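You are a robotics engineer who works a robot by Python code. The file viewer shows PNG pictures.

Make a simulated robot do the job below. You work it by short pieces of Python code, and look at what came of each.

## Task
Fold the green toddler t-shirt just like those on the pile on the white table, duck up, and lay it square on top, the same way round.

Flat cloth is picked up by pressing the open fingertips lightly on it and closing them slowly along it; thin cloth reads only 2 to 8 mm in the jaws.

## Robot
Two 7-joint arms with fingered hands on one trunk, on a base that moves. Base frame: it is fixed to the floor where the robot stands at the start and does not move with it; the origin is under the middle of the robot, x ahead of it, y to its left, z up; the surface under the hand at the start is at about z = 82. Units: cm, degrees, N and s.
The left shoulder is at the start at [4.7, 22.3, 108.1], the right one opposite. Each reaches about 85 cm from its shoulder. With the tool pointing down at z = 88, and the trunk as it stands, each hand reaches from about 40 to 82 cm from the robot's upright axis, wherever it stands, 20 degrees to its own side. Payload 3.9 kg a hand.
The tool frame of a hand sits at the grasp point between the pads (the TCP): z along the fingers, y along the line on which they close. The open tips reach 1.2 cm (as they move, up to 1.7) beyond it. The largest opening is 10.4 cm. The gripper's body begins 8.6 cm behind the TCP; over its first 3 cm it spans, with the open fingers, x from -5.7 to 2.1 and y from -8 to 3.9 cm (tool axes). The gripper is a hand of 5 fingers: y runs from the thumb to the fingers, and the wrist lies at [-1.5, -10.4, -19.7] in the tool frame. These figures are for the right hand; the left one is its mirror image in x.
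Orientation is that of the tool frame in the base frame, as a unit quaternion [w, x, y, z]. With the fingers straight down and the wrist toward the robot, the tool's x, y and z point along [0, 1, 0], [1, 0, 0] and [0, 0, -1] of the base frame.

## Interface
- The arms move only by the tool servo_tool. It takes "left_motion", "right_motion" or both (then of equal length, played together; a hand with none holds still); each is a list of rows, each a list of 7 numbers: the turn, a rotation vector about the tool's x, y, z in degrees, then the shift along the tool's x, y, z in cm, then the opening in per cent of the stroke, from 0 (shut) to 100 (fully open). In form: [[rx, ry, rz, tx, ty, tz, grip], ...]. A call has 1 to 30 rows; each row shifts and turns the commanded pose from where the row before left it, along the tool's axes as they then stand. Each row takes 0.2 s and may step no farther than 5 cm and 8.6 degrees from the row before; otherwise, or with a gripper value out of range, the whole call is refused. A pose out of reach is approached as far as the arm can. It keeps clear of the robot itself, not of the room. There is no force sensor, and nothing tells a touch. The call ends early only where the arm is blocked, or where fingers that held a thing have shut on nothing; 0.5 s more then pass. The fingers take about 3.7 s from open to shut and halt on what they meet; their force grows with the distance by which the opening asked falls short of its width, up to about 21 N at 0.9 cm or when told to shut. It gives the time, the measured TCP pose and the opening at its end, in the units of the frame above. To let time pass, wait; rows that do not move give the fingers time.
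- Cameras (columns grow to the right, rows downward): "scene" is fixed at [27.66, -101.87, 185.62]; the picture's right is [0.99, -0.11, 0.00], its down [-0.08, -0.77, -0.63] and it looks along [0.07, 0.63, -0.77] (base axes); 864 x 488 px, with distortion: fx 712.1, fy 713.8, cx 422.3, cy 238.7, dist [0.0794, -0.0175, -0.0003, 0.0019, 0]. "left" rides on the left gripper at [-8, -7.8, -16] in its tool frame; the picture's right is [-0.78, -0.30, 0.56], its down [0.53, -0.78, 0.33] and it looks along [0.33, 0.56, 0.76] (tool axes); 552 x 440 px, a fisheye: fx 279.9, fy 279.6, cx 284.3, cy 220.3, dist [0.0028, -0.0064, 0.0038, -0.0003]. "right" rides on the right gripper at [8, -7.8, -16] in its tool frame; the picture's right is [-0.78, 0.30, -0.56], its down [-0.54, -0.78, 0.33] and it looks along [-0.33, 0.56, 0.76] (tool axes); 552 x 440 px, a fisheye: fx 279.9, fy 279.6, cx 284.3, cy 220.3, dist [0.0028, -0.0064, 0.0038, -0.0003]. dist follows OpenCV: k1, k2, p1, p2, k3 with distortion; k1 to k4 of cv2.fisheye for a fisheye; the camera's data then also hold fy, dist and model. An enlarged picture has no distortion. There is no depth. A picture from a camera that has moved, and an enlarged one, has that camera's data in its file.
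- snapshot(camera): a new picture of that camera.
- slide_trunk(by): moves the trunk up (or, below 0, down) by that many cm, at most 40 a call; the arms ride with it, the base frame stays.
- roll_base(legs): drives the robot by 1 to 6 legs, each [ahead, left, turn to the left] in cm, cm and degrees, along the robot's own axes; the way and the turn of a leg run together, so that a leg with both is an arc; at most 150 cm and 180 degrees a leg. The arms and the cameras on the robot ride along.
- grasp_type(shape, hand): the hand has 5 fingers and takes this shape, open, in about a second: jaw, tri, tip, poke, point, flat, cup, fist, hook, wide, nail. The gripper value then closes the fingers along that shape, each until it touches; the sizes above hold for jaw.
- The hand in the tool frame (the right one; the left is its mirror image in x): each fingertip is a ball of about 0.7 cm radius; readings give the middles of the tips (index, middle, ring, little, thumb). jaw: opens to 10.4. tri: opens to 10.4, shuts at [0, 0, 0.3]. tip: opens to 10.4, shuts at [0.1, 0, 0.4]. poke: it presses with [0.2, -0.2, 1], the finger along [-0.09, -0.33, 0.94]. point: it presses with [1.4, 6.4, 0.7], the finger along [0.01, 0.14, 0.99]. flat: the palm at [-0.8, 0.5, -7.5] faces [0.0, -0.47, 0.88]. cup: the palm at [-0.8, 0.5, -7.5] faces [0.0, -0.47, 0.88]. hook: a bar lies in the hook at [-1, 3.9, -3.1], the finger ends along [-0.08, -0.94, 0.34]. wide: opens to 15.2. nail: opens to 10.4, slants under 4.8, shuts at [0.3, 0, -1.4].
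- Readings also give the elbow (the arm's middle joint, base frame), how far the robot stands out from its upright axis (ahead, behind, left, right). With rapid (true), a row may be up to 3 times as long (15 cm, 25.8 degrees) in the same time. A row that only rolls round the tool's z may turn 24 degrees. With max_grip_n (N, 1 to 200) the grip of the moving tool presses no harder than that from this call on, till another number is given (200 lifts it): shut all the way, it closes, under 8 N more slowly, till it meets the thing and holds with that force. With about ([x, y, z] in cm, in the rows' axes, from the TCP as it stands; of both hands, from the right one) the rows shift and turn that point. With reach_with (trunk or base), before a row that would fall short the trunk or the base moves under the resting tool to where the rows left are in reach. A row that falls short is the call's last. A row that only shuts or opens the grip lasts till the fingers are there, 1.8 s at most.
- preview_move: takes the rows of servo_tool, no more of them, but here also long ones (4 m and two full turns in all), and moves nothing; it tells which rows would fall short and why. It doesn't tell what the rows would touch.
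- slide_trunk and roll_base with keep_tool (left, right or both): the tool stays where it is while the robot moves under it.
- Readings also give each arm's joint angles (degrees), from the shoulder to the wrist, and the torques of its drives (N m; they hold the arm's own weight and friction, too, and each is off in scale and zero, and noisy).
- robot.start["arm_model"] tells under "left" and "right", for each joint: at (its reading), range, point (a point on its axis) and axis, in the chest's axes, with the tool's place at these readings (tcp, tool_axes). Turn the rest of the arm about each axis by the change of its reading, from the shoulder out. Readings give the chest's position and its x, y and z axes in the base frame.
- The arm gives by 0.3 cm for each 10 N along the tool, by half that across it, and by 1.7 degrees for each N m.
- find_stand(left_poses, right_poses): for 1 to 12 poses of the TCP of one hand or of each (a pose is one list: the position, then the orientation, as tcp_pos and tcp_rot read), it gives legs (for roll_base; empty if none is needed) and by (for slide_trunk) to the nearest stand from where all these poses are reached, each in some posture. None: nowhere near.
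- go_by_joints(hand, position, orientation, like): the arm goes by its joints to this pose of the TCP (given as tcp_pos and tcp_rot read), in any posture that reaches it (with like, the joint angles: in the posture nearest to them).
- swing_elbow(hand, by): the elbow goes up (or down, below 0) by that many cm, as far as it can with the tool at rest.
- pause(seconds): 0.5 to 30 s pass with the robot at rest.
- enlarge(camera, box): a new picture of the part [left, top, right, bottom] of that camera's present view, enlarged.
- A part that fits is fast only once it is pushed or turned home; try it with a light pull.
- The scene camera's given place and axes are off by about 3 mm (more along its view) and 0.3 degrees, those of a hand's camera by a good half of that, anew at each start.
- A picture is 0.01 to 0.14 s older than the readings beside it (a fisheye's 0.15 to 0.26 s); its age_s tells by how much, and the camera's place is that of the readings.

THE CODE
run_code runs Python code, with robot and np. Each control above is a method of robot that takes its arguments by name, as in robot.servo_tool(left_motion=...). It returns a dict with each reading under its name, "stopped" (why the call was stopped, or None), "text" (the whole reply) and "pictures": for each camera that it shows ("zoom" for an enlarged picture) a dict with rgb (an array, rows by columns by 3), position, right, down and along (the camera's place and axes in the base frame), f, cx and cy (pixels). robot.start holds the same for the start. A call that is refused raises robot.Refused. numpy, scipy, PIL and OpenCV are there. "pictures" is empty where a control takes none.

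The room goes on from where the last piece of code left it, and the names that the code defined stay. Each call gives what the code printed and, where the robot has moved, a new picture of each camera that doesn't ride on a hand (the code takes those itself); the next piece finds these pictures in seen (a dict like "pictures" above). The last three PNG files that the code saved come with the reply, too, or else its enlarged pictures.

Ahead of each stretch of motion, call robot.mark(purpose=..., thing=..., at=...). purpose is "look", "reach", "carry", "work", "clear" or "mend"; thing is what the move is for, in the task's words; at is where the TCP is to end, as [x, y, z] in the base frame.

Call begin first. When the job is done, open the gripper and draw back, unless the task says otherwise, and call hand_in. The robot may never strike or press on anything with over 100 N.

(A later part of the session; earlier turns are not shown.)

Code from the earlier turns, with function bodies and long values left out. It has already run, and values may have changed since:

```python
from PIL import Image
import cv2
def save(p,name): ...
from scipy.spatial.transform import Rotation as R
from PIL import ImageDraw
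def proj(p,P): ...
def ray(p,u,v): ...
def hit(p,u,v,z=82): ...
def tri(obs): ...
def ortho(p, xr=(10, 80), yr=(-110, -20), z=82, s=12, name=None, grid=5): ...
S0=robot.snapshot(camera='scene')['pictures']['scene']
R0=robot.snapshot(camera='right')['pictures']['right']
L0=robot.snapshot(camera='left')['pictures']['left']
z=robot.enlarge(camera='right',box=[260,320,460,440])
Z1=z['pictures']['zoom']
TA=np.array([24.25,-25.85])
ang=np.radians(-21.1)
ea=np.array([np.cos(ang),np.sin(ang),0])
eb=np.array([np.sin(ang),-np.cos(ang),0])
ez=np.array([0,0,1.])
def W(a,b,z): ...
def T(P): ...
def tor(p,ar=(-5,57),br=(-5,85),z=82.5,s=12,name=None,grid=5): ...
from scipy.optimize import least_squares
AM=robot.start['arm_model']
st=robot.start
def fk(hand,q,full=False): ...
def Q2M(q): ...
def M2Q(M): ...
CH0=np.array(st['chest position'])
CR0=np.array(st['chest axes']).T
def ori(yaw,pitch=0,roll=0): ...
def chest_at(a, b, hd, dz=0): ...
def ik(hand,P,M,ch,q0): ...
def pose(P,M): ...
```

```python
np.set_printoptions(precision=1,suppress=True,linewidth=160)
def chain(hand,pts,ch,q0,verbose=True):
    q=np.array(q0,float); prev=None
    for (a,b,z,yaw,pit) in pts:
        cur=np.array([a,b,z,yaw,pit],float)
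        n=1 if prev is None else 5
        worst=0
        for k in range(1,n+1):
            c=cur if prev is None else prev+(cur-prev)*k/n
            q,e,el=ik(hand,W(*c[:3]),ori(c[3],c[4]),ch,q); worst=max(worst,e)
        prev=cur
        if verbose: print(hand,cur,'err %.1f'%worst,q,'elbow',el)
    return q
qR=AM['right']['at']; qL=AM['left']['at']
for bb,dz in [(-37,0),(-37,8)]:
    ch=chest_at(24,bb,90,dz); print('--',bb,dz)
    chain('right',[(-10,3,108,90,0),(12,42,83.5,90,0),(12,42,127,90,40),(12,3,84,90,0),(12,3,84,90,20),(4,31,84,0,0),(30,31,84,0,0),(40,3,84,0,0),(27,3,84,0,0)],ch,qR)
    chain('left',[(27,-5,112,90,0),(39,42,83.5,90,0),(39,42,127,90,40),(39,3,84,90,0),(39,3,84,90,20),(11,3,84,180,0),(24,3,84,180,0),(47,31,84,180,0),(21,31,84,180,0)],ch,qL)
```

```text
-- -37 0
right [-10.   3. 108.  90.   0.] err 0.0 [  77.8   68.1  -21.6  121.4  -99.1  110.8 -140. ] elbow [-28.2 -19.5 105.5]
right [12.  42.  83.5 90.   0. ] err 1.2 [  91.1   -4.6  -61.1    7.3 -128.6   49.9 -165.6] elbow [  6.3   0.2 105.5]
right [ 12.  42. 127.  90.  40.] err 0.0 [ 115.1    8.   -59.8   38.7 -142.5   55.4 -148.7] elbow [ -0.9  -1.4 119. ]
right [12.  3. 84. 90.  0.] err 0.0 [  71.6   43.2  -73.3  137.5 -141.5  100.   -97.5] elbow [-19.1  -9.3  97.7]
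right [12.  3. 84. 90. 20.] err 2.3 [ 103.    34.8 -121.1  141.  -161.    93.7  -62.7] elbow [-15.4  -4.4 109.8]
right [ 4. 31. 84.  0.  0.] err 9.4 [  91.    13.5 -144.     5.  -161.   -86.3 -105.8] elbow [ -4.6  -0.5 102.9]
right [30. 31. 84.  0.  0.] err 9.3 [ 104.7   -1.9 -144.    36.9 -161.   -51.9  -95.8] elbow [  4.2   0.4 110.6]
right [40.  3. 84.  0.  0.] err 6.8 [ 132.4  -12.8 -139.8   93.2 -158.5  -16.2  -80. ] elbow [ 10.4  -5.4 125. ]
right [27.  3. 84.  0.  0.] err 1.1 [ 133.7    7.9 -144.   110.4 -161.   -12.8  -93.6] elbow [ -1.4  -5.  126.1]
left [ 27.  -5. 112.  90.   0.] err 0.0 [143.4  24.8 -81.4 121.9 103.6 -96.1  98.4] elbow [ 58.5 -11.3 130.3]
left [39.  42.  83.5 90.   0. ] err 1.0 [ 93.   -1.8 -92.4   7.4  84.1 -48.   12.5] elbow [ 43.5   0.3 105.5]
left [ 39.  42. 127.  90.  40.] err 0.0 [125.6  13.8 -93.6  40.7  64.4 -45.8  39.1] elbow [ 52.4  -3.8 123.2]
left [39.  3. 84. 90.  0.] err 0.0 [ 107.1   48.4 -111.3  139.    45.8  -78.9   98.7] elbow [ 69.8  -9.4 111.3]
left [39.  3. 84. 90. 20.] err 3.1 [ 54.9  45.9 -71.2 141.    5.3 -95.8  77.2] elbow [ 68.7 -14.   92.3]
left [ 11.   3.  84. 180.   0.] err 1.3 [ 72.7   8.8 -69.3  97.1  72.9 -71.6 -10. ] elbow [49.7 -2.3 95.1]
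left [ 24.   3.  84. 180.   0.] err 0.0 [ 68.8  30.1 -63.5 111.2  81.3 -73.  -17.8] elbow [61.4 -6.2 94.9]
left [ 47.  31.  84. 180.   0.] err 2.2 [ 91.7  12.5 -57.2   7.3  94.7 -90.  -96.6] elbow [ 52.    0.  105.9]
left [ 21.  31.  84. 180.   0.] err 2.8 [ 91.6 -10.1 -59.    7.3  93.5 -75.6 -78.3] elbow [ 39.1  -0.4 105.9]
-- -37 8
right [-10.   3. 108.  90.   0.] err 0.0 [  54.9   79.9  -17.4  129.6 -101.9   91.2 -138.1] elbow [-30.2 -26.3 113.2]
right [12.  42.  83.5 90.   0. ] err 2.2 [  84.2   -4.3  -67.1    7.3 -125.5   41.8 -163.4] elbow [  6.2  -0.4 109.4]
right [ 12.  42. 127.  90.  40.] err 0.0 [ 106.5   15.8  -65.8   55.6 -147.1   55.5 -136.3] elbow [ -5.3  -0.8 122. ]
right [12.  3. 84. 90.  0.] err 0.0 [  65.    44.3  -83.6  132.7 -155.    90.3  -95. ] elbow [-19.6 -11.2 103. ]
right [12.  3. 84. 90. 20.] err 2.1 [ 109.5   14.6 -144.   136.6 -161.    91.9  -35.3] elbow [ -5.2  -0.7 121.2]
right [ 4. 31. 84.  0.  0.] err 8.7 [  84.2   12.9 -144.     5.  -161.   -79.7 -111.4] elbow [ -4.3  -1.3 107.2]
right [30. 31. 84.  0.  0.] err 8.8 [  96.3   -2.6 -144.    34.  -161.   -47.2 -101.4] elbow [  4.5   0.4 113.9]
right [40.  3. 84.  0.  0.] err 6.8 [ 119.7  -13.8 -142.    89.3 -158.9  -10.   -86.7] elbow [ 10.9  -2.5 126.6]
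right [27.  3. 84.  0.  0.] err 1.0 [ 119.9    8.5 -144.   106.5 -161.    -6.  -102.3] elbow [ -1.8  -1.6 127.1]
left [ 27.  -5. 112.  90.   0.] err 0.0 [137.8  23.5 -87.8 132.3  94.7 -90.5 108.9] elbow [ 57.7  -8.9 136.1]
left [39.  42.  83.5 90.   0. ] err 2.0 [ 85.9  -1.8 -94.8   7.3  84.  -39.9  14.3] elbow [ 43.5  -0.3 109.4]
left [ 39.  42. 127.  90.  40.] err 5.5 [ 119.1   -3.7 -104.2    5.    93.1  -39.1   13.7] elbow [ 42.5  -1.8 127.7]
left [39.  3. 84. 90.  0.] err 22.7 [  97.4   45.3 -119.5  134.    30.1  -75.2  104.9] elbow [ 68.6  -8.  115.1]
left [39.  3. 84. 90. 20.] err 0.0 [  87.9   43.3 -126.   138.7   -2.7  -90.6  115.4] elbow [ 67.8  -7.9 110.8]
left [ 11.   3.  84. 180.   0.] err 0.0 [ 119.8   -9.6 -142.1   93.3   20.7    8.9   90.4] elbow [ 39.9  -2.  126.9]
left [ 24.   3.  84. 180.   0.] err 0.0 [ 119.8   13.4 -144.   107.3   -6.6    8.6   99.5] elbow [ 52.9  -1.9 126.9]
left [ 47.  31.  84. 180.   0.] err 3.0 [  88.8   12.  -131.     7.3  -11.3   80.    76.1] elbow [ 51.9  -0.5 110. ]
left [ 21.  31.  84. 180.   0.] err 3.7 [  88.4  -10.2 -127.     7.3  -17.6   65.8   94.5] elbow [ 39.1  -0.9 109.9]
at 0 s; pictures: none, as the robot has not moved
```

```python
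def rows_from(P0,M0,targets):
    rows=[];P=np.array(P0,float);M=M0
    for P1,M1,g in targets:
        rv=R.from_matrix(M.T@M1).as_rotvec(degrees=True); t=M.T@(np.array(P1)-P)
        rows.append([float(x) for x in np.r_[rv,t,g]]); P=np.array(P1,float);M=M1
    return rows
def virt(P,M,stand):
    a,b,hd=stand
    Rz=R.from_euler('z',np.degrees(ang)-hd,degrees=True).as_matrix()
    return Rz.T@(P-W(a,b,0)),Rz.T@M
def prev(stand,lp,rp):
    kw={}
    for h,pts in (('left',lp),('right',rp)):
        if pts is None: continue
        tg=[virt(W(*p[:3]),ori(*p[3:]),stand)+(50,) for p in pts]
        kw[h+'_motion']=rows_from(st[h+'_tcp_pos'],Q2M(st[h+'_tcp_rot']),tg)
    try:
        r=robot.preview_move(**kw); print(r['text'])
    except robot.Refused as e: print('refused',e)
for bb in (-34,-38):
  print('---',bb)
  prev((24,bb,90),[(39,30,100,90,0),(39,42,83.5,90,10),(39,42,127,90,40),(39,22,105,90,20),(39,3,84,90,0)],[(12,30,100,90,0),(12,42,83.5,90,10),(12,42,127,90,40),(12,22,105,90,20),(12,3,84,90,0)])
print('side folds from the end')
prev((24,-34,90),[(20,10,100,90,0),(11,3,84,150,0),(24,3,84,150,0)],[(4,31,100,90,0),(4,31,84,30,0),(30,31,84,30,0)])
prev((24,-34,90),[(47,31,100,90,0),(47,31,84,150,0),(21,31,84,150,0)],[(20,10,100,90,0),(40,3,84,30,0),(27,3,84,30,0)])
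print('side folds from the side')
prev((-35,17,0),[(11,3,100,0,0),(11,3,84,0,0),(24,3,84,0,0),(40,3,84,0,0),(27,3,84,0,0)],[(4,31,100,0,0),(4,31,84,0,0),(30,31,84,0,0),(47,31,84,0,0),(21,31,84,0,0)])
```

```text
--- -34
left hand would fall short: row 5 (row 5: joint 4 at its end (1 is at the shoulder); short by 1.3 cm and 1.0 degrees; the last pose is in reach with the trunk moved by 5.0 cm; with reach_with the robot looks for a place from which the rows are in reach)
left fingertips at the last pose, as now bent (base frame): [[42.9, 14.5, 83.7], [42.9, 16.2, 83.6], [43.0, 17.9, 84.0], [42.7, 19.4, 85.9], [31.1, 15.1, 83.8]]
right fingertips at the last pose, as now bent (base frame): [[42.8, -11.3, 83.8], [42.9, -13.0, 83.7], [42.9, -14.7, 84.1], [42.7, -16.2, 86.0], [31.1, -11.9, 83.9]]
--- -38
every row is in reach
left fingertips at the last pose, as now bent (base frame): [[46.9, 14.5, 83.8], [46.9, 16.2, 83.6], [47.0, 17.9, 84.0], [46.7, 19.4, 85.9], [35.1, 15.1, 83.8]]
right fingertips at the last pose, as now bent (base frame): [[46.8, -11.3, 83.8], [46.9, -13.0, 83.7], [46.9, -14.7, 84.1], [46.7, -16.2, 86.0], [35.1, -11.9, 83.9]]
side folds from the end
right hand would fall short: row 2, 3 (row 2: joint 7 at its end (1 is at the shoulder); short by 8.3 cm and 31.0 degrees; another posture of the arm reaches the last pose; with reach_with the robot looks for a place from which the rows are in reach)
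left fingertips at the last pose, as now bent (base frame): [[39.4, -5.3, 83.8], [40.9, -4.5, 83.7], [42.4, -3.7, 84.1], [43.5, -2.7, 86.0], [34.0, 5.2, 83.9]]
right fingertips at the last pose, as now bent (base frame): [[67.3, 11.4, 83.7], [68.8, 10.7, 83.7], [70.3, 9.8, 84.1], [71.5, 8.9, 86.0], [62.0, 1.0, 83.9]]
every row is in reach
left fingertips at the last pose, as now bent (base frame): [[67.4, -8.3, 83.8], [68.9, -7.5, 83.7], [70.4, -6.7, 84.1], [71.6, -5.7, 86.0], [62.0, 2.2, 83.9]]
right fingertips at the last pose, as now bent (base frame): [[39.3, 8.4, 83.8], [40.8, 7.6, 83.7], [42.3, 6.8, 84.1], [43.5, 5.9, 86.0], [34.0, -2.0, 83.9]]
side folds from the side
right hand would fall short: row 4 (row 4: the arm is stretched; short by 4.3 cm and 0.0 degrees; another posture of the arm reaches the last pose; with reach_with the robot looks for a place from which the rows are in reach)
left fingertips at the last pose, as now bent (base frame): [[67.9, 13.5, 83.8], [67.9, 15.2, 83.7], [68.0, 16.9, 84.1], [67.7, 18.4, 86.0], [56.1, 14.1, 83.9]]
right fingertips at the last pose, as now bent (base frame): [[61.8, -13.3, 83.8], [61.9, -15.0, 83.7], [61.9, -16.7, 84.1], [61.7, -18.2, 86.0], [50.1, -13.9, 83.9]]
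at 0 s; pictures: scene
```

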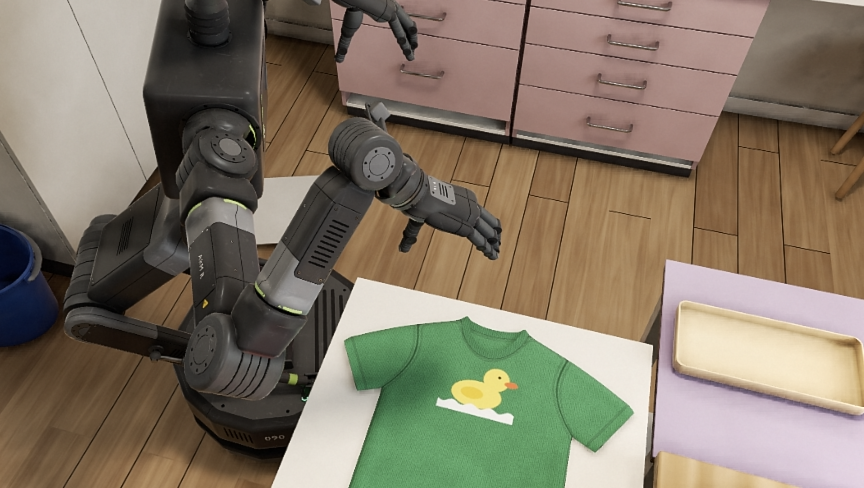

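```python
def show(r,keys=None):
    print('t',r['t'],'stopped',r['stopped'],'base',r['robot x, y, heading'],'chest',r['chest position'])
    for h in ('left','right'):
        print(h,'T',np.round(T(r[h+'_tcp_pos']),2).tolist(),'gap',r[h+'_finger_gap'],'q',r[h+'_joint angles'],'elb',T(r[h+'_elbow']))
def snap(c):
    return robot.snapshot(camera=c)['pictures'][c]
def big(p,name,k=2):
    im=Image.fromarray(p['rgb']); im.resize((im.width*k,im.height*k),Image.LANCZOS).save(name)
robot.mark(purpose='reach',thing='hem of the green t-shirt',at=[float(x) for x in W(12,42,84)])
r=robot.roll_base(legs=[[26,15,-32]]); show(r); print(r['text'])
R1=snap('right'); L1=snap('left'); big(R1,'right.png'); big(L1,'left.png')
```

```text
t 2.5 stopped None base [28.62, 7.17, -32.0] chest [29.21, 6.62, 108.53]
left T [21.36, -24.42, 112.25] gap 10.38 q [145.6, 15.3, -80.7, 116.9, 105.3, -95.9, 103.4] elb [ 23.  -56.  132.2]
right T [21.72, 13.97, 107.85] gap 10.38 q [64.8, 83.2, -12.1, 119.0, -91.4, 100.5, -149.3] elb [ -9.   23.1 107.4]
t: 2.5
left_tcp_pos: [52.97, -10.76, 112.25]
left_tcp_rot: [-0.002, 0.875, 0.485, 0.0]
left_finger_gap: 10.38
left_shape: jaw
left_fingertips: [[-0.61, 5.94, 0.27], [1.15, 5.91, 0.34], [2.82, 6.11, -0.03], [4.29, 5.65, -1.87], [0.05, -5.95, 0.25]]
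left_joint angles: [145.6, 15.3, -80.7, 116.9, 105.3, -95.9, 103.4]
left_joint torques: [9.06, 2.18, 4.35, -4.79, -0.75, -0.11, 0.08]
left_elbow: [65.9, 18.1, 132.2]
right_tcp_pos: [39.49, -46.7, 107.85]
right_tcp_rot: [-0.001, 0.874, 0.485, 0.0]
right_finger_gap: 10.38
right_shape: jaw
right_fingertips: [[0.63, 5.75, 0.25], [-1.15, 5.91, 0.41], [-2.83, 5.88, -0.06], [-4.37, 5.69, -1.96], [-0.01, -5.88, 0.24]]
right_joint angles: [64.8, 83.2, -12.1, 119.0, -91.4, 100.5, -149.3]
right_joint torques: [5.2, 4.49, 5.6, -1.96, -0.4, -0.5, -0.02]
right_elbow: [7.5, -44.2, 107.4]
trunk travel left (down, up): [-20.2, 18.9]
robot x, y, heading: [28.62, 7.17, -32.0]
stands out: [46.0, 41.0, 35.0, 62.0]
chest position: [29.21, 6.62, 108.53]
chest axes: [[0.8406, -0.5259, -0.1295], [0.5306, 0.8476, 0.0017], [0.1089, -0.0701, 0.9916]]
at 2 s; pictures: scene, right.png, left.png
```

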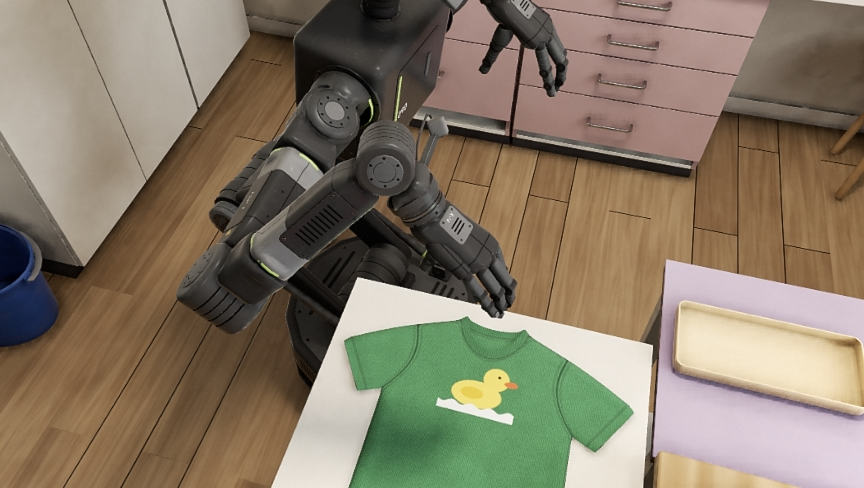

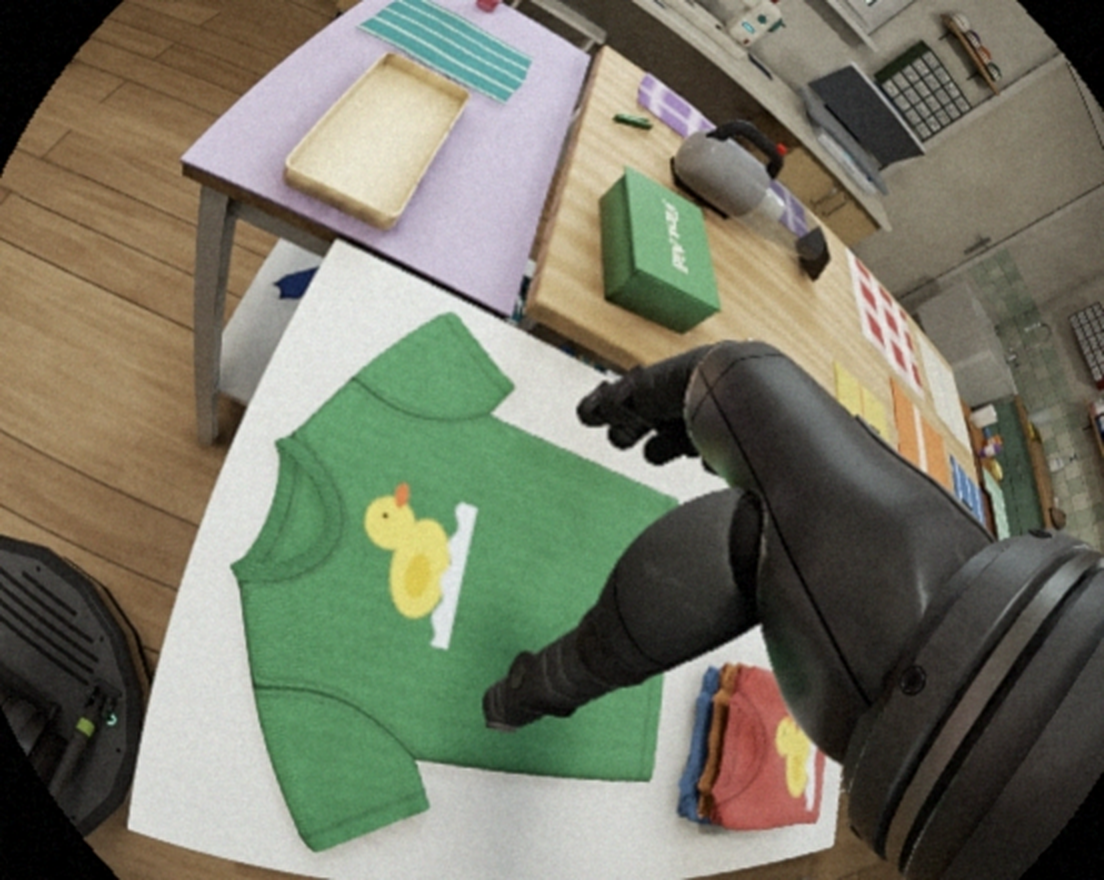

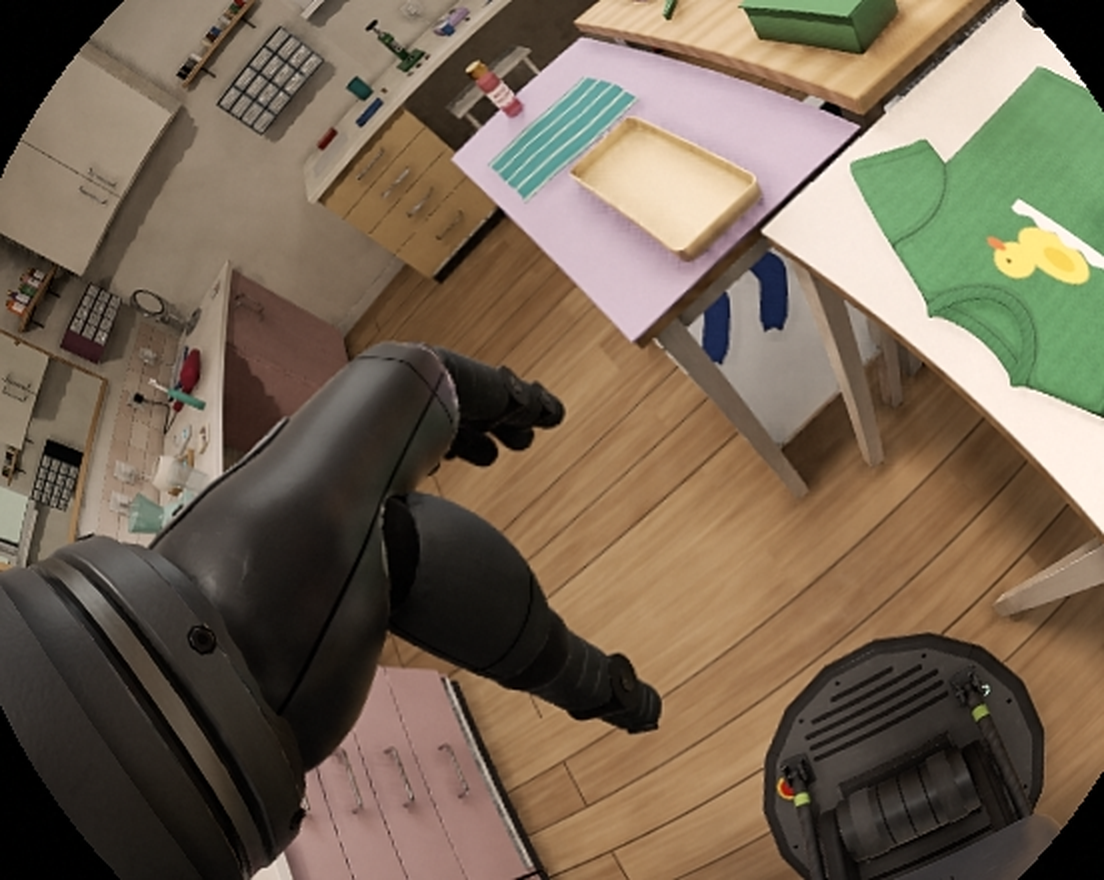

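```python
def zoom(c,box,name=None,k=1):
    p=robot.enlarge(camera=c,box=[int(x) for x in box])['pictures']['zoom']
    if name: big(p,name,k)
    return p
Z2=zoom('right',[330,322,430,422],'z.png',2)
tor(Z2,ar=(0,32),br=(40,75),s=25,z=87.5,name='c.png')
S1=snap('scene')
tor(R1,name='b.png',z=82.4)
print(np.abs(S1['rgb'][300:488,400:700].astype(float)-S0['rgb'][300:488,400:700]).mean())
```

```text
4.802748226950355
at 2 s; pictures: z.png, c.png, b.png
```

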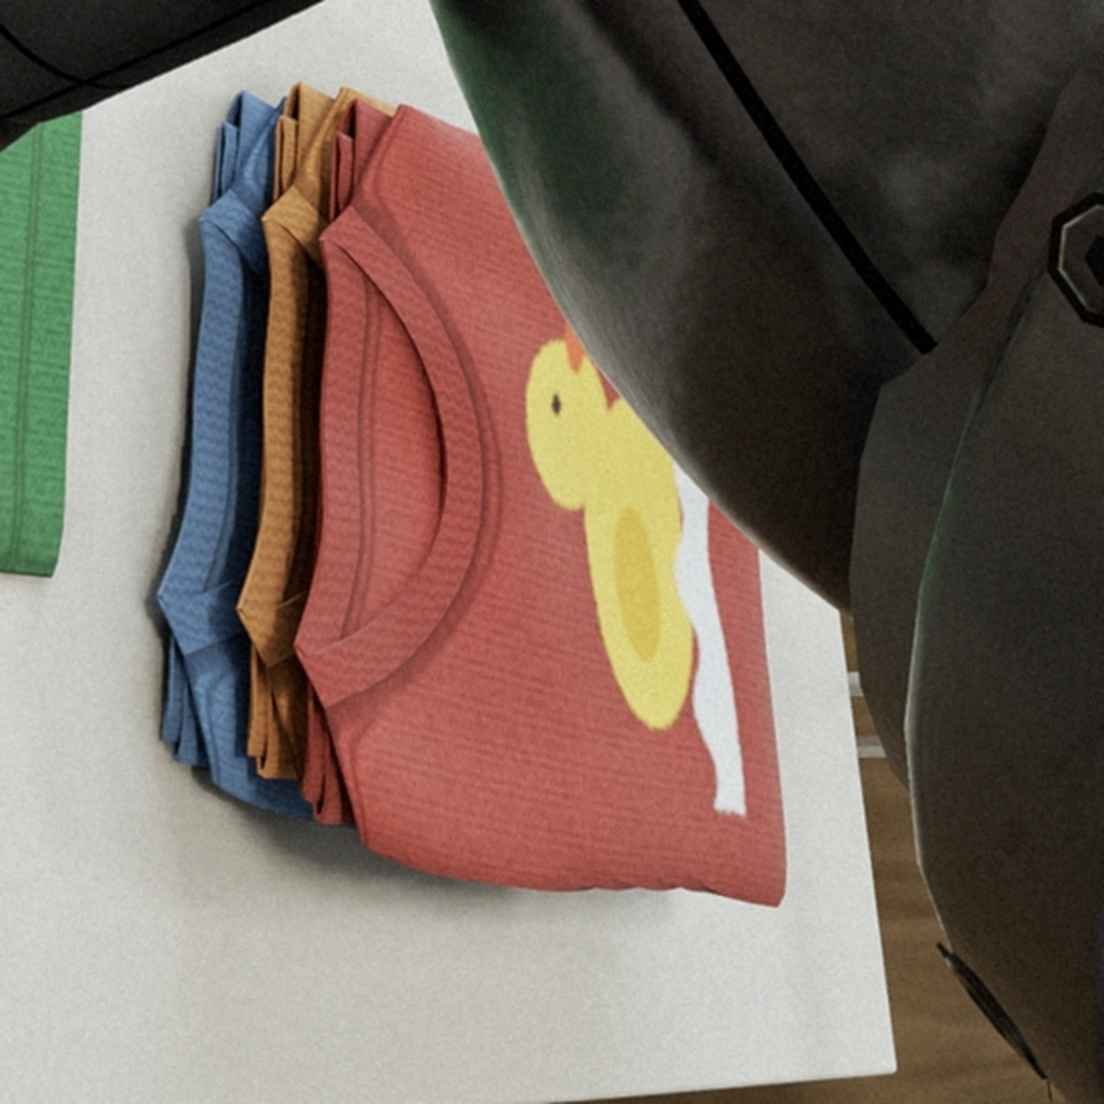

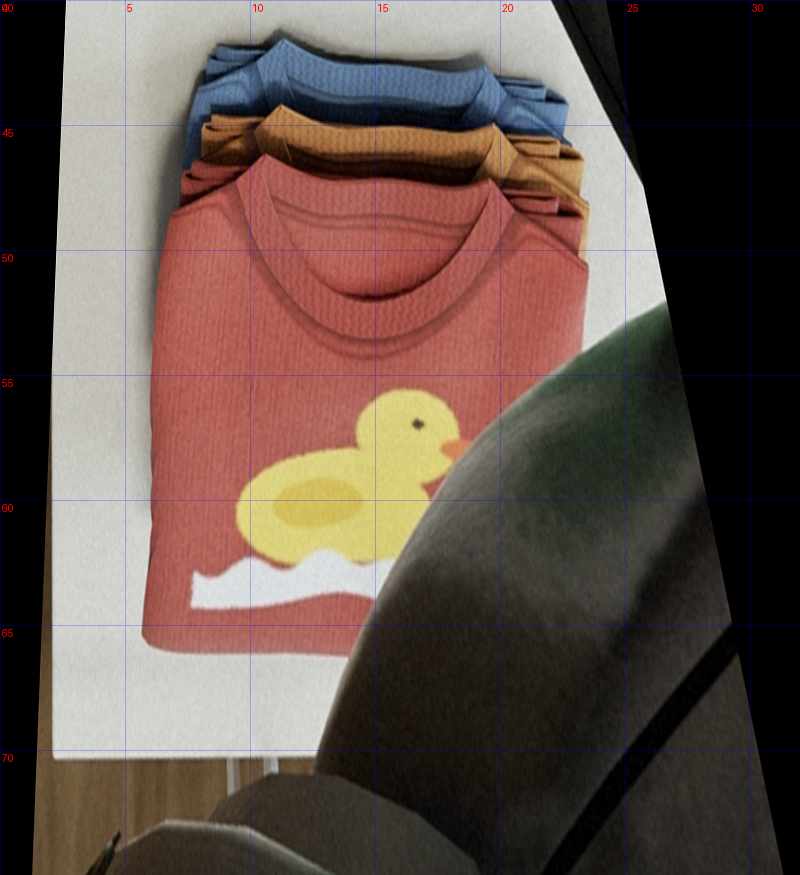

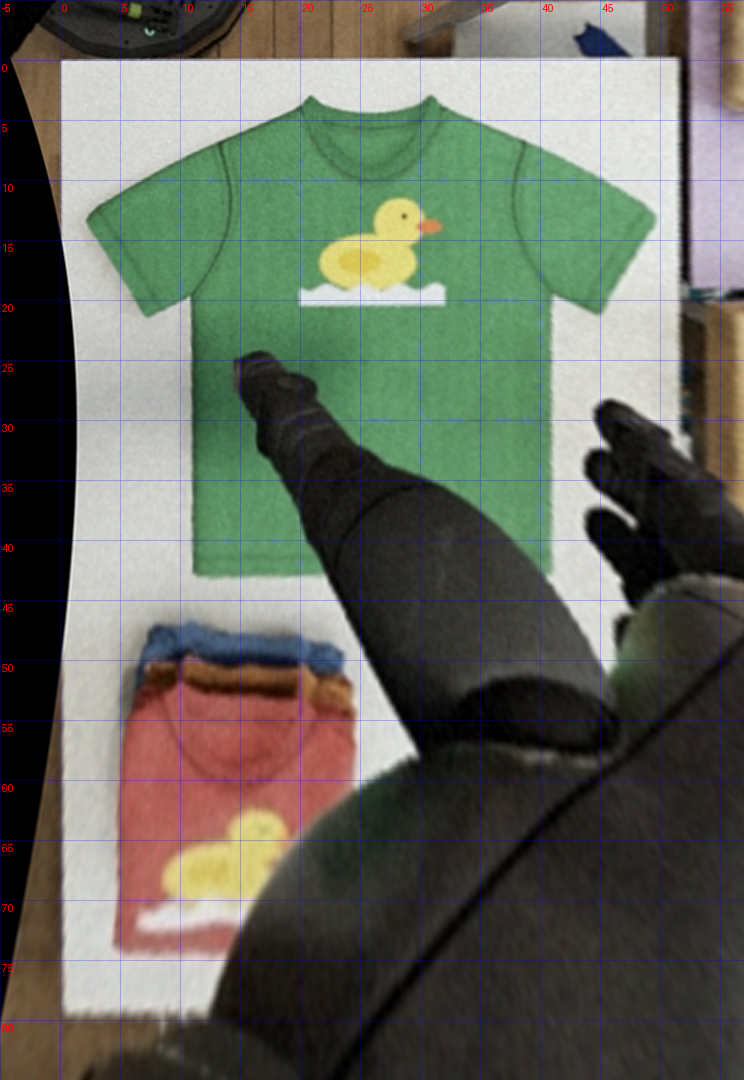

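```python
def leg_to(r,a,b,hd):
    x,y,h=r['robot x, y, heading']; P=W(a,b,0); H=np.degrees(ang)-hd
    dh=(H-h+180)%360-180; d=np.array([P[0]-x,P[1]-y])
    th=np.radians(h+dh/2); c,s=np.cos(th),np.sin(th)
    v=np.array([c*d[0]+s*d[1],-s*d[0]+c*d[1]])
    k=1 if abs(dh)<1e-3 else np.radians(dh/2)/np.sin(np.radians(dh/2))
    return [float(v[0]*k),float(v[1]*k),float(dh)]
lg=leg_to(r,24.5,-37.5,90); print(lg)
r=robot.roll_base(legs=[lg]); show(r); print(T(r['robot x, y, heading'][:2]+[0]))
R2=snap('right'); L2=snap('left'); big(R2,'right.png'); big(L2,'left.png')
```

```text
[18.022619146441862, 30.542265010470587, -79.1]
t 6.4 stopped None base [60.64, 0.01, -112.2] chest [59.72, -0.44, 108.54]
left T [21.21, -7.17, 112.29] gap 10.38 q [145.6, 15.2, -80.7, 116.9, 105.4, -95.9, 103.4] elb [ 52.7 -10.7 132.3]
right T [-16.55, -0.24, 107.88] gap 10.38 q [64.6, 83.3, -12.0, 119.0, -91.3, 100.4, -149.4] elb [-30.8 -28.9 107.5]
[ 24.6 -37.2   0. ]
at 6 s; pictures: scene, right.png, left.png
```

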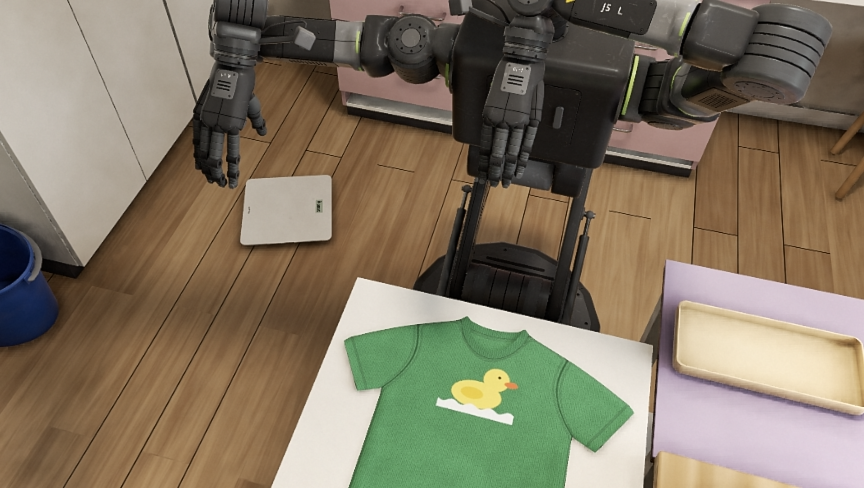

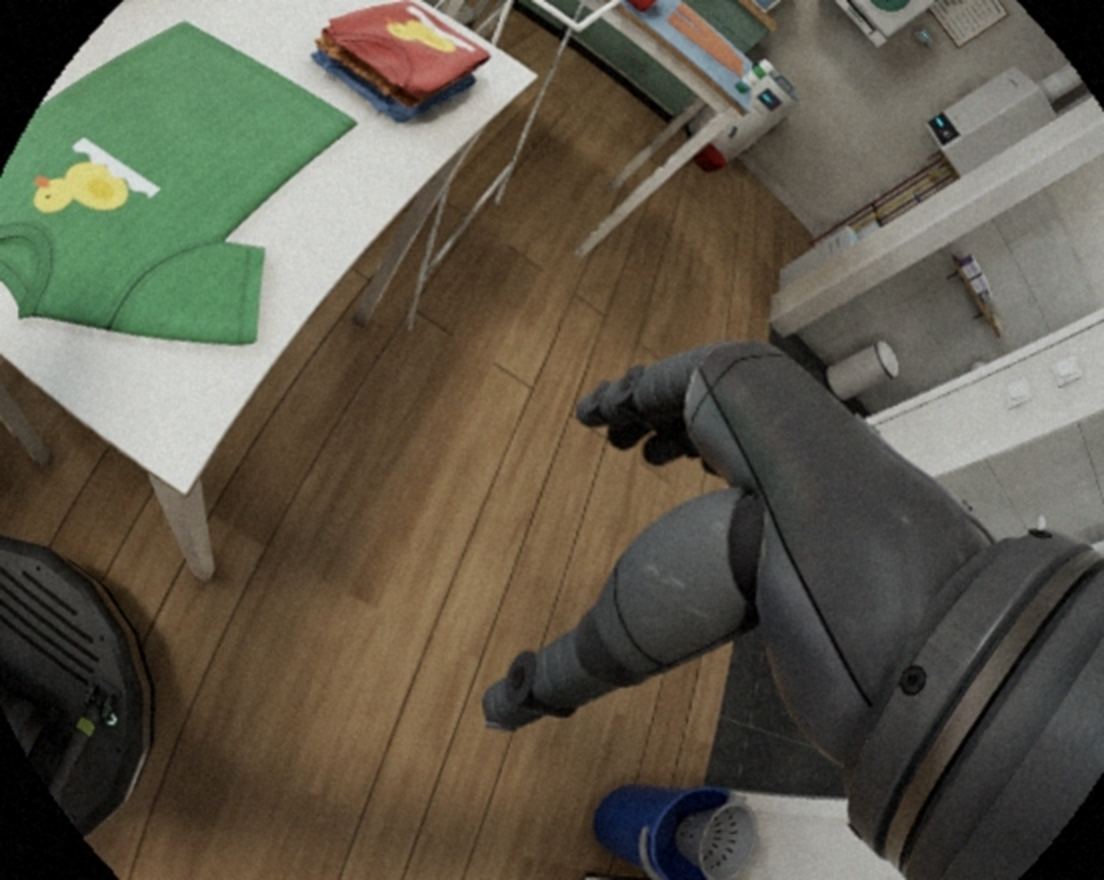

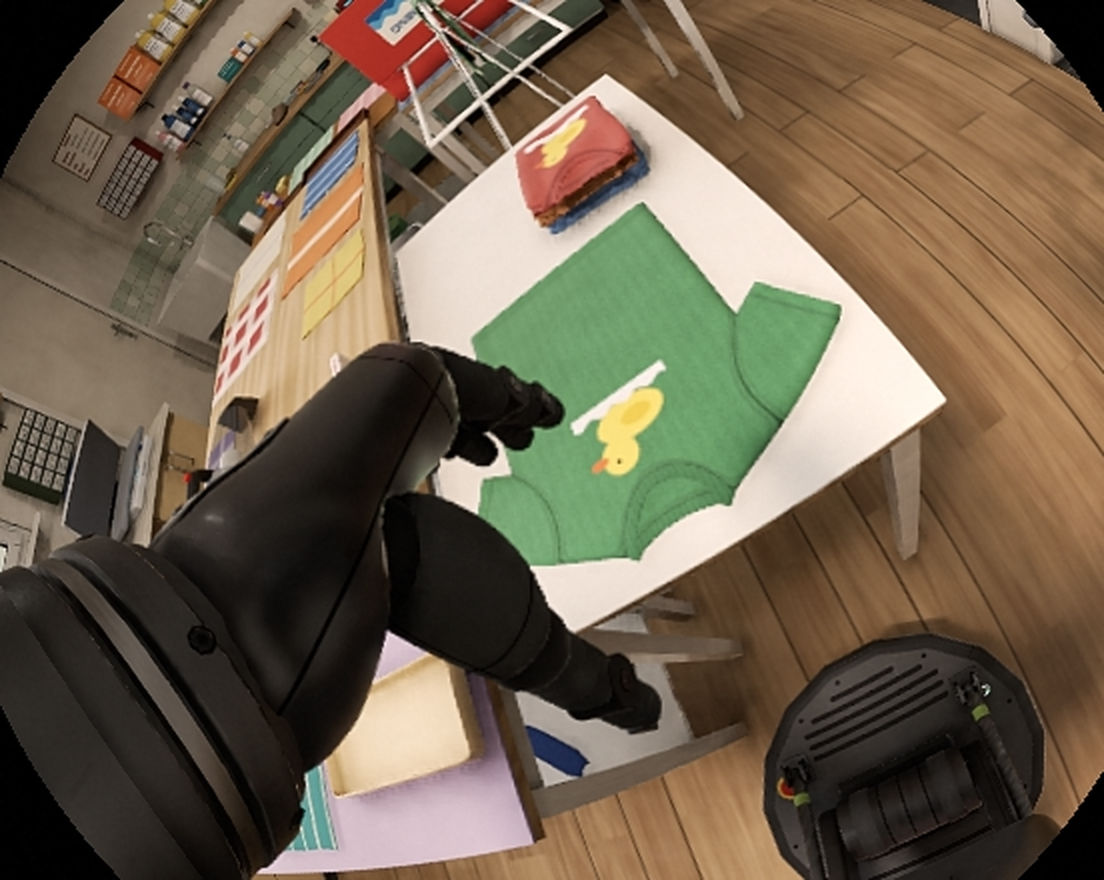

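```python
Z3=zoom('right',[150,0,250,70],'z3.png',2)
Z4=zoom('left',[245,35,335,125],'z4.png',2)
tor(L2,name='b.png',z=82.4)
for nm,obs in [('cornerA',[(S0,357.5,278),(R0,61.3,333.3),(R1,64,414.5),(R2,92,247),(L2,472.5,200.5)]),
 ('cornerFar',[(R1,417,423),(R2,268.5,37.5),(L2,303,37)]),
 ('hemR',[(R1,325.5,390),(R2,178.5,62),(L2,321,101)]),
 ('eye',[(S0,499.8,378.3),(R0,251.3,279.8),(R1,192.8,257.5),(R2,24.3,98),(L2,310.3,229)])]:
    X,e=tri(obs); print(nm,np.round(T(X),2).tolist(),np.round(e,2).tolist())
```

```text
cornerA [-0.08, -0.15, 81.71] [0.22, 0.21, 0.24, 0.22, 0.26]
cornerFar [0.02, 80.43, 81.72] [0.37, 0.23, 0.16]
hemR [11.09, 43.78, 81.43] [0.15, 0.24, 0.1]
eye [28.47, 13.07, 82.44] [0.14, 0.12, 0.17, 0.24, 0.12]
at 6 s; pictures: z3.png, z4.png, b.png
```

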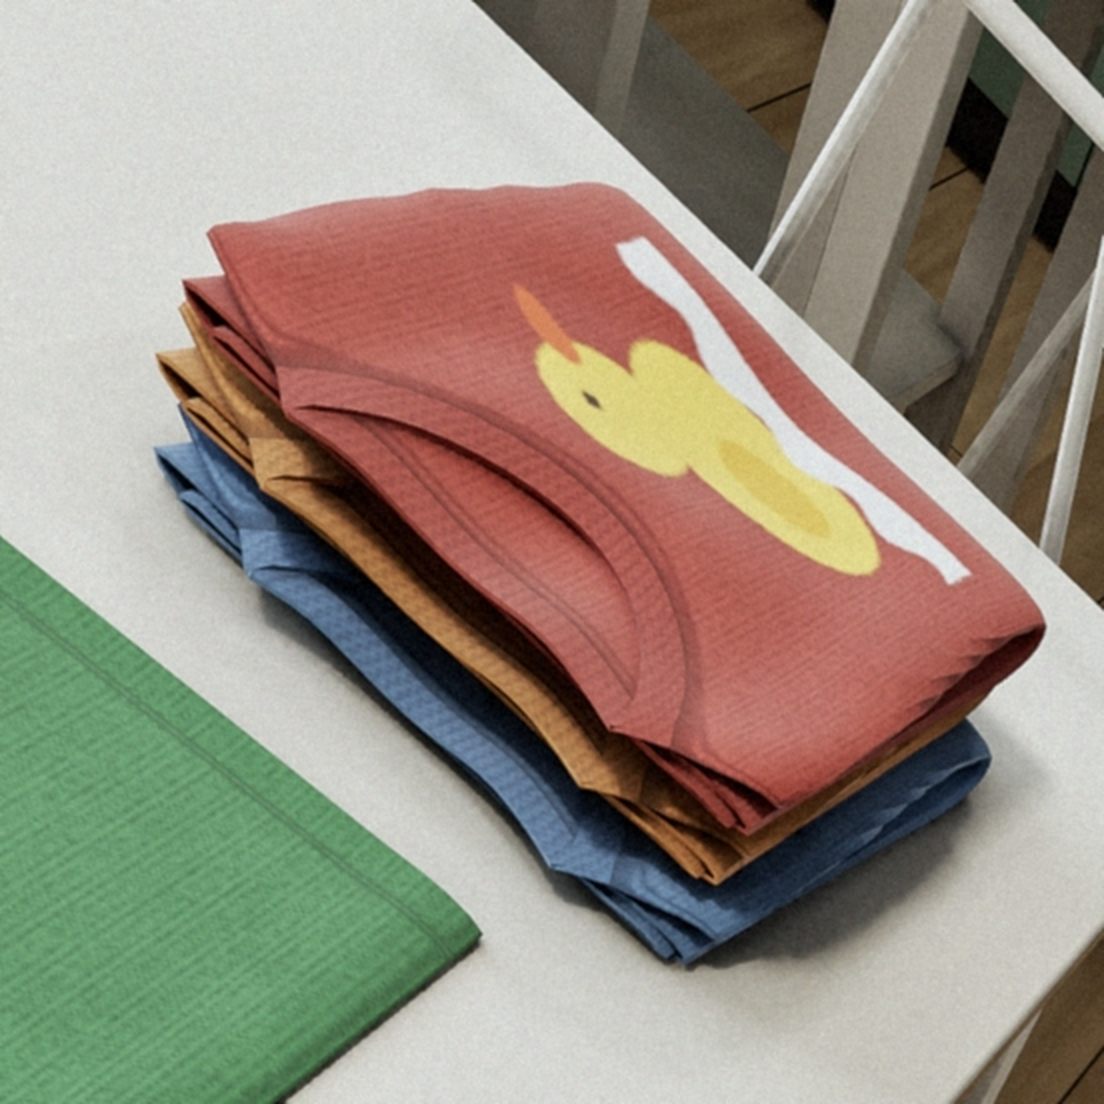

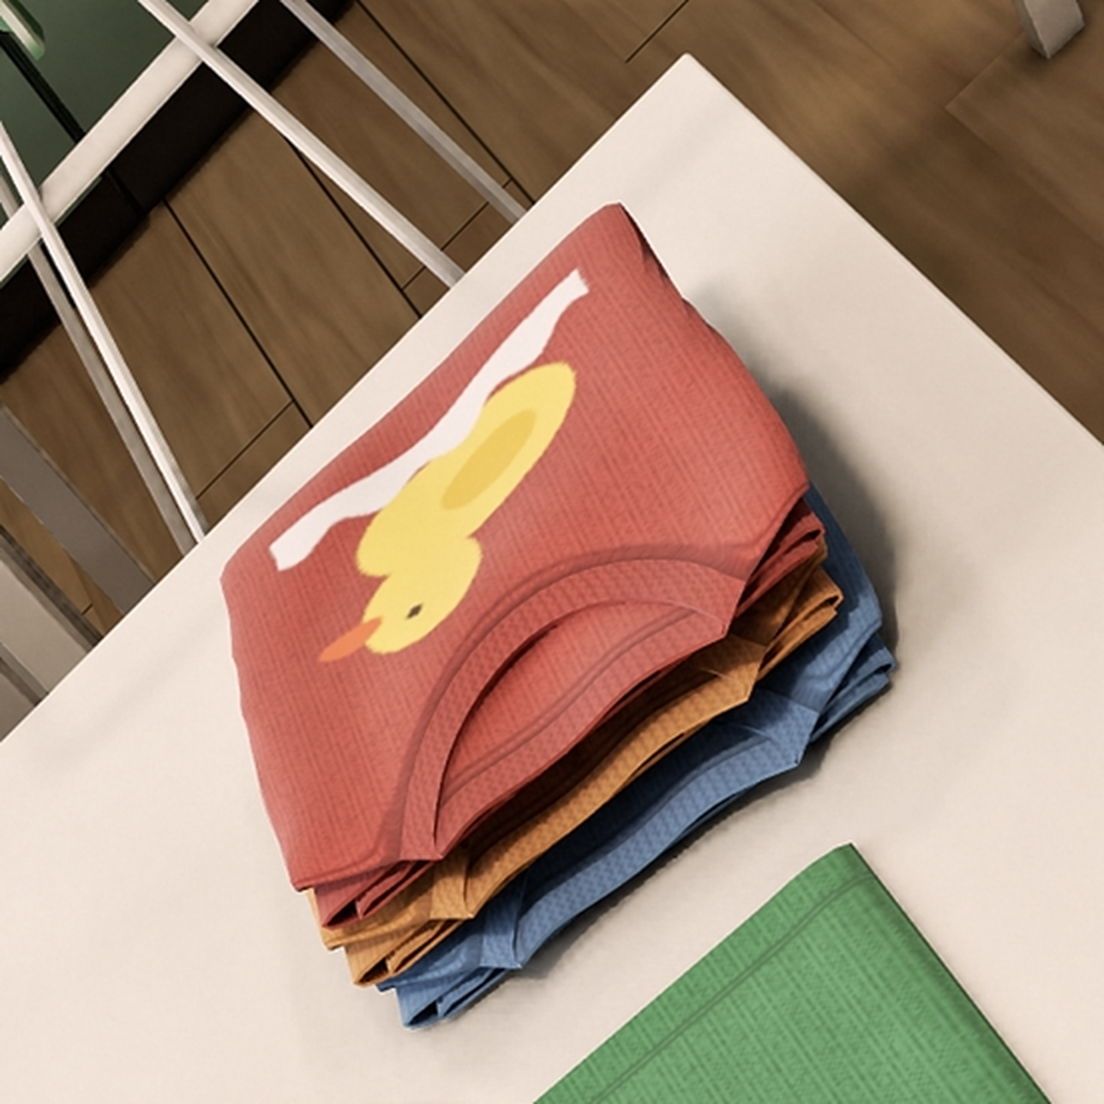

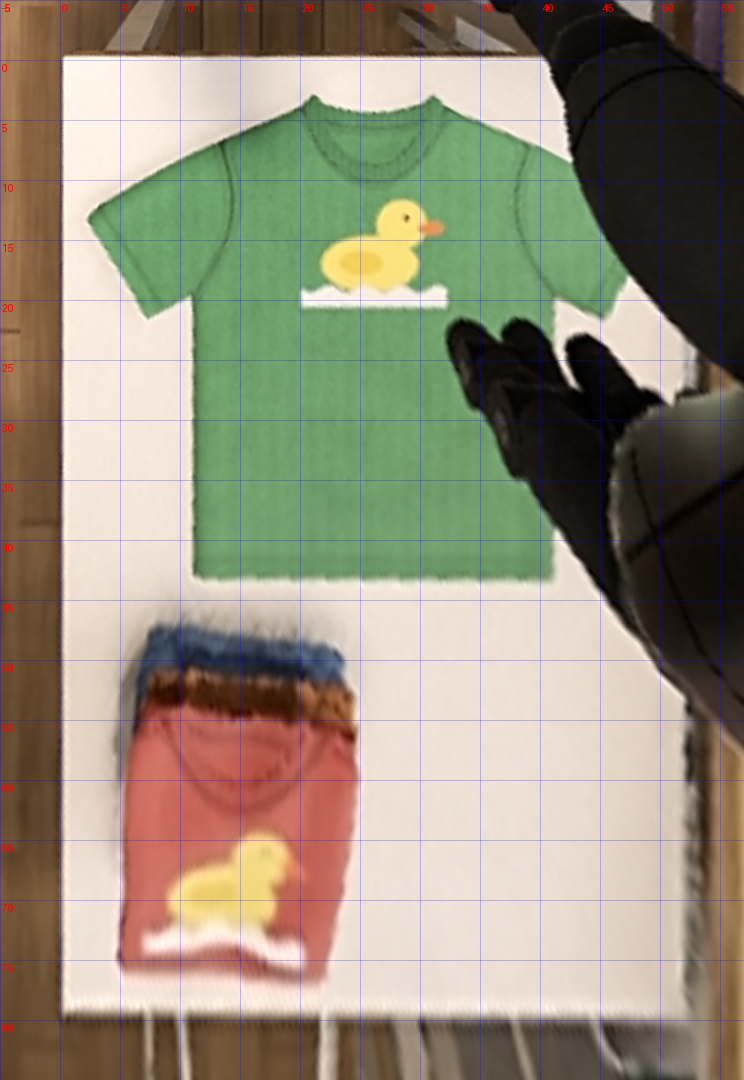

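```python
def tr2(nm,obs):
    X,e=tri([(p,u/2-.25,v/2-.25) for p,u,v in obs]); print(nm,np.round(T(X),2).tolist(),np.round(e,2).tolist()); return T(X)
PL={}
for nm,o in [('eye',[(Z2,557,404),(Z3,592,400),(Z4,415,611)]),
('collar lo',[(Z2,296,649),(Z3,610,727),(Z4,725,637)]),
('collar hi',[(Z2,321,239),(Z3,285,411),(Z4,441,858)]),
('shoulder hi',[(Z2,402,105),(Z3,209,231),(Z4,294,887)]),
('shoulder lo',[(Z2,360,843),(Z3,778,812),(Z4,808,486)]),
('wave lo',[(Z2,746,814),(Z3,971,575),(Z4,578,269)]),
('wave hi',[(Z3,644,237),(Z4,269,546)]),
('corner lo',[(Z2,780,905),(Z3,1044,625),(Z4,620,204)]),
('corner hi',[(Z3,600,183),(Z4,222,578)]),
('blue collar lo',[(Z2,158,598),(Z3,553,868),(Z4,799,765)]),
('blue collar hi',[(Z2,198,220),(Z3,246,575),(Z4,520,968)]),
('blue hem hi',[(Z2,243,91),(Z3,155,448),(Z4,409,1027)]),
('green hem',[(Z2,53,576),(Z3,481,936),(Z4,851,844)]),
('table corner',[(Z2,896,1072),(Z4,687,54)])]:
    PL[nm]=tr2(nm,o)
```

```text
eye [16.75, 57.51, 87.0] [0.12, 0.14, 0.02]
collar lo [10.5, 47.17, 86.5] [0.17, 0.1, 0.08]
collar hi [19.67, 47.78, 86.89] [0.11, 0.11, 0.02]
shoulder hi [23.58, 50.99, 87.19] [0.06, 0.13, 0.07]
shoulder lo [6.69, 49.61, 86.38] [0.13, 0.19, 0.09]
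wave lo [7.67, 64.09, 87.44] [0.19, 0.17, 0.05]
wave hi [19.28, 64.79, 87.59] [0.1, 0.1]
corner lo [5.59, 66.12, 86.89] [0.22, 0.2, 0.05]
corner hi [21.03, 65.51, 87.52] [0.13, 0.13]
blue collar lo [10.76, 46.7, 82.3] [0.14, 0.11, 0.05]
blue collar hi [19.91, 47.43, 82.75] [0.12, 0.14, 0.07]
blue hem hi [23.76, 49.88, 82.09] [0.12, 0.1, 0.04]
green hem [10.91, 43.63, 81.53] [0.16, 0.18, 0.04]
table corner [-0.41, 82.82, 80.46] [0.11, 0.11]
at 6 s; pictures: none, as the robot has not moved
```

```python
from scipy.interpolate import PchipInterpolator, CubicSpline
def ypr(M):
    # inverse of ori()
    M0=ori(0); e=R.from_matrix(M0.T@M).as_euler('ZXY',degrees=True); return np.array([e[0],-e[1],e[2]])
print(ypr(ori(70,20,5)))
CMD={}
def sync(r,hands=('left','right')):
    for h in hands:
        g=CMD[h][6] if h in CMD else 100
        CMD[h]=np.r_[T(r[h+'_tcp_pos']),ypr(Q2M(r[h+'_tcp_rot'])),g]
sync(r); print(CMD)
def spline(h,wps,n,ts=None,ease=True):
    # wps: [a,b,z,yaw,pitch,roll,grip]
    pts=np.array([CMD[h]]+[list(w) for w in wps],float)
    if ts is None:
        d=np.linalg.norm(np.diff(pts[:,:3],axis=0),axis=1)+0.3*np.linalg.norm(np.diff(pts[:,3:6],axis=0),axis=1)+1e-3
        ts=np.r_[0,np.cumsum(d)]/d.sum()
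    else: ts=np.r_[0,ts]
    u=np.arange(1,n+1)/n
    if ease: u=0.35*u+0.65*(3*u**2-2*u**3)
    return PchipInterpolator(ts,pts,axis=0)(u)
def mkrows(h,path,start=None):
    c=CMD[h] if start is None else start
    return rows_from(W(*c[:3]),ori(*c[3:6]),[(W(*p[:3]),ori(*p[3:6]),float(np.clip(p[6],0,100))) for p in path])
def pv(**paths):
    r=robot.preview_move(**{h+'_motion':mkrows(h,p) for h,p in paths.items()}); print(r['text'].split('left fingertips')[0].split('right fingertips')[0]); return r
LOG=[]
def run(left=None,right=None,quiet=False,**kw):
    global r
    paths={h:np.array(p,float) for h,p in (('left',left),('right',right)) if p is not None}
    r=robot.servo_tool(**{h+'_motion':mkrows(h,p) for h,p in paths.items()},**kw)
    for h,p in paths.items(): CMD[h]=p[-1].copy()
    LOG.append(r)
    if r['stopped']: print('STOPPED',r['stopped'])
    if not quiet: rep(r,paths.keys())
    return r
def rep(r,hands=('left','right')):
    for h in hands:
        m=np.r_[T(r[h+'_tcp_pos']),ypr(Q2M(r[h+'_tcp_rot']))]; e=m-CMD[h][:6]; e[3]=(e[3]+180)%360-180
        print(h,'t',r['t'],'at',np.round(m,2).tolist(),'err',np.round(e,2).tolist(),'gap',r[h+'_finger_gap'])
        print('   q',r[h+'_joint angles'],'tau',r[h+'_joint torques']); print('   tips',r[h+'_fingertips'])
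pl=spline('left',[[33,18,103,90,0,0,70],[38.6,40.6,88,90,0,0,36]],16)
pr=spline('right',[[2,20,101,90,0,0,70],[13,40.6,88,90,0,0,36]],16)
_=pv(left=np.vstack([pl,[38.6,41,82.6,90,0,0,36]]),right=np.vstack([pr,[13,41,82.6,90,0,0,36]]))
print(np.abs(np.array(mkrows('left',pl))).max(0))
```

```text
[70. 20.  5.]
{'left': array([ 21.2,  -7.2, 112.3,  91.2,  -0.2,   0.2, 100. ]), 'right': array([-16.5,  -0.2, 107.9,  91. ,  -0.1,   0.1, 100. ])}
right hand would fall short: row 16, 17 (row 16: the arm is stretched; short by 0.9 cm and 0.0 degrees; the last pose is in reach with the trunk moved by -15.0 cm; with reach_with the robot looks for a place from which the rows are in reach)

[ 0.   0.   0.2  1.7  4.   2.3 98.5]
at 6 s; pictures: scene
```

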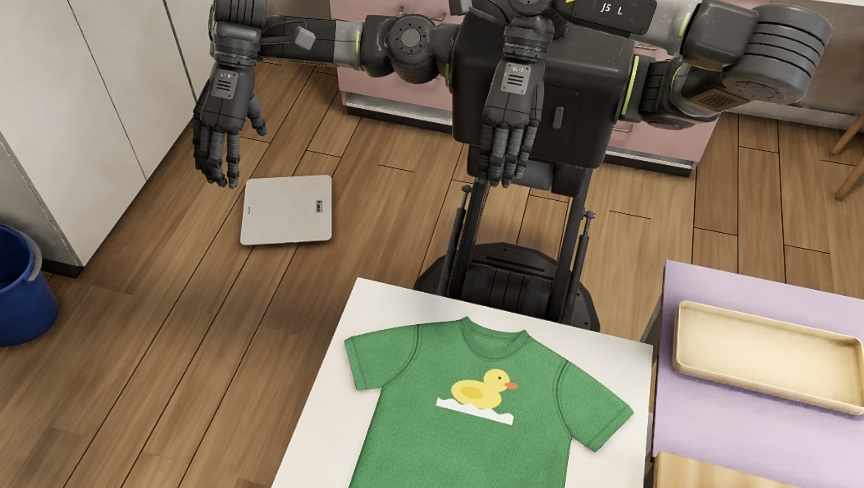

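```python
r=robot.roll_base(legs=[[4,0,0]]); show(r); sync(r); print(T(r['robot x, y, heading'][:2]+[0]))
pl=spline('left',[[33,19,103,90,0,0,70],[38.6,40.4,87,90,0,0,36]],16)
pr=spline('right',[[2,21,101,90,0,0,70],[13,40.4,87,90,0,0,36]],16)
q=pv(left=np.vstack([pl,[38.6,41,82.6,90,0,0,36]]),right=np.vstack([pr,[13,41,82.6,90,0,0,36]]))
if 'every row' in q['text']:
    run(pl,pr)
    R3=snap('right'); L3=snap('left'); big(R3,'right.png'); big(L3,'left.png')
```

```text
t 7.9 stopped None base [58.64, -4.04, -112.3] chest [58.11, -4.37, 108.53]
left T [21.15, -2.91, 112.22] gap 10.38 q [145.6, 15.2, -80.7, 116.9, 105.4, -95.9, 103.3] elb [ 52.6  -6.7 132.2]
right T [-16.6, 4.0, 107.8] gap 10.38 q [64.7, 83.2, -12.0, 119.0, -91.4, 100.5, -149.3] elb [-30.8 -24.8 107.4]
[ 24.2 -32.7   0. ]
every row is in reach

left t 12.3 at [38.73, 40.3, 87.13, 90.22, 0.15, -0.2] err [0.13, -0.1, 0.13, 0.22, 0.15, -0.2] gap 3.83
   q [101.1, 20.9, -100.6, 54.7, 73.9, -54.7, 42.9] tau [20.14, 0.38, 5.71, -1.4, -0.39, 0.56, -0.04]
   tips [[-0.63, 2.67, 0.41], [1.04, 2.61, 0.41], [2.7, 2.62, 0.01], [4.32, 2.88, -1.21], [0.06, -2.75, 0.27]]
right t 12.3 at [13.18, 40.34, 87.22, 89.88, 0.25, -0.07] err [0.18, -0.06, 0.22, -0.12, 0.25, -0.07] gap 3.71
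   q [86.7, 10.0, -64.6, 47.9, -134.4, 68.2, -145.4] tau [17.3, -0.01, 5.06, 3.16, -0.44, -0.4, 0.05]
   tips [[0.63, 2.6, 0.47], [-1.12, 2.6, 0.44], [-2.77, 2.58, 0.01], [-4.29, 2.77, -1.12], [-0.05, -2.79, 0.34]]
at 12 s; pictures: scene, right.png, left.png
```

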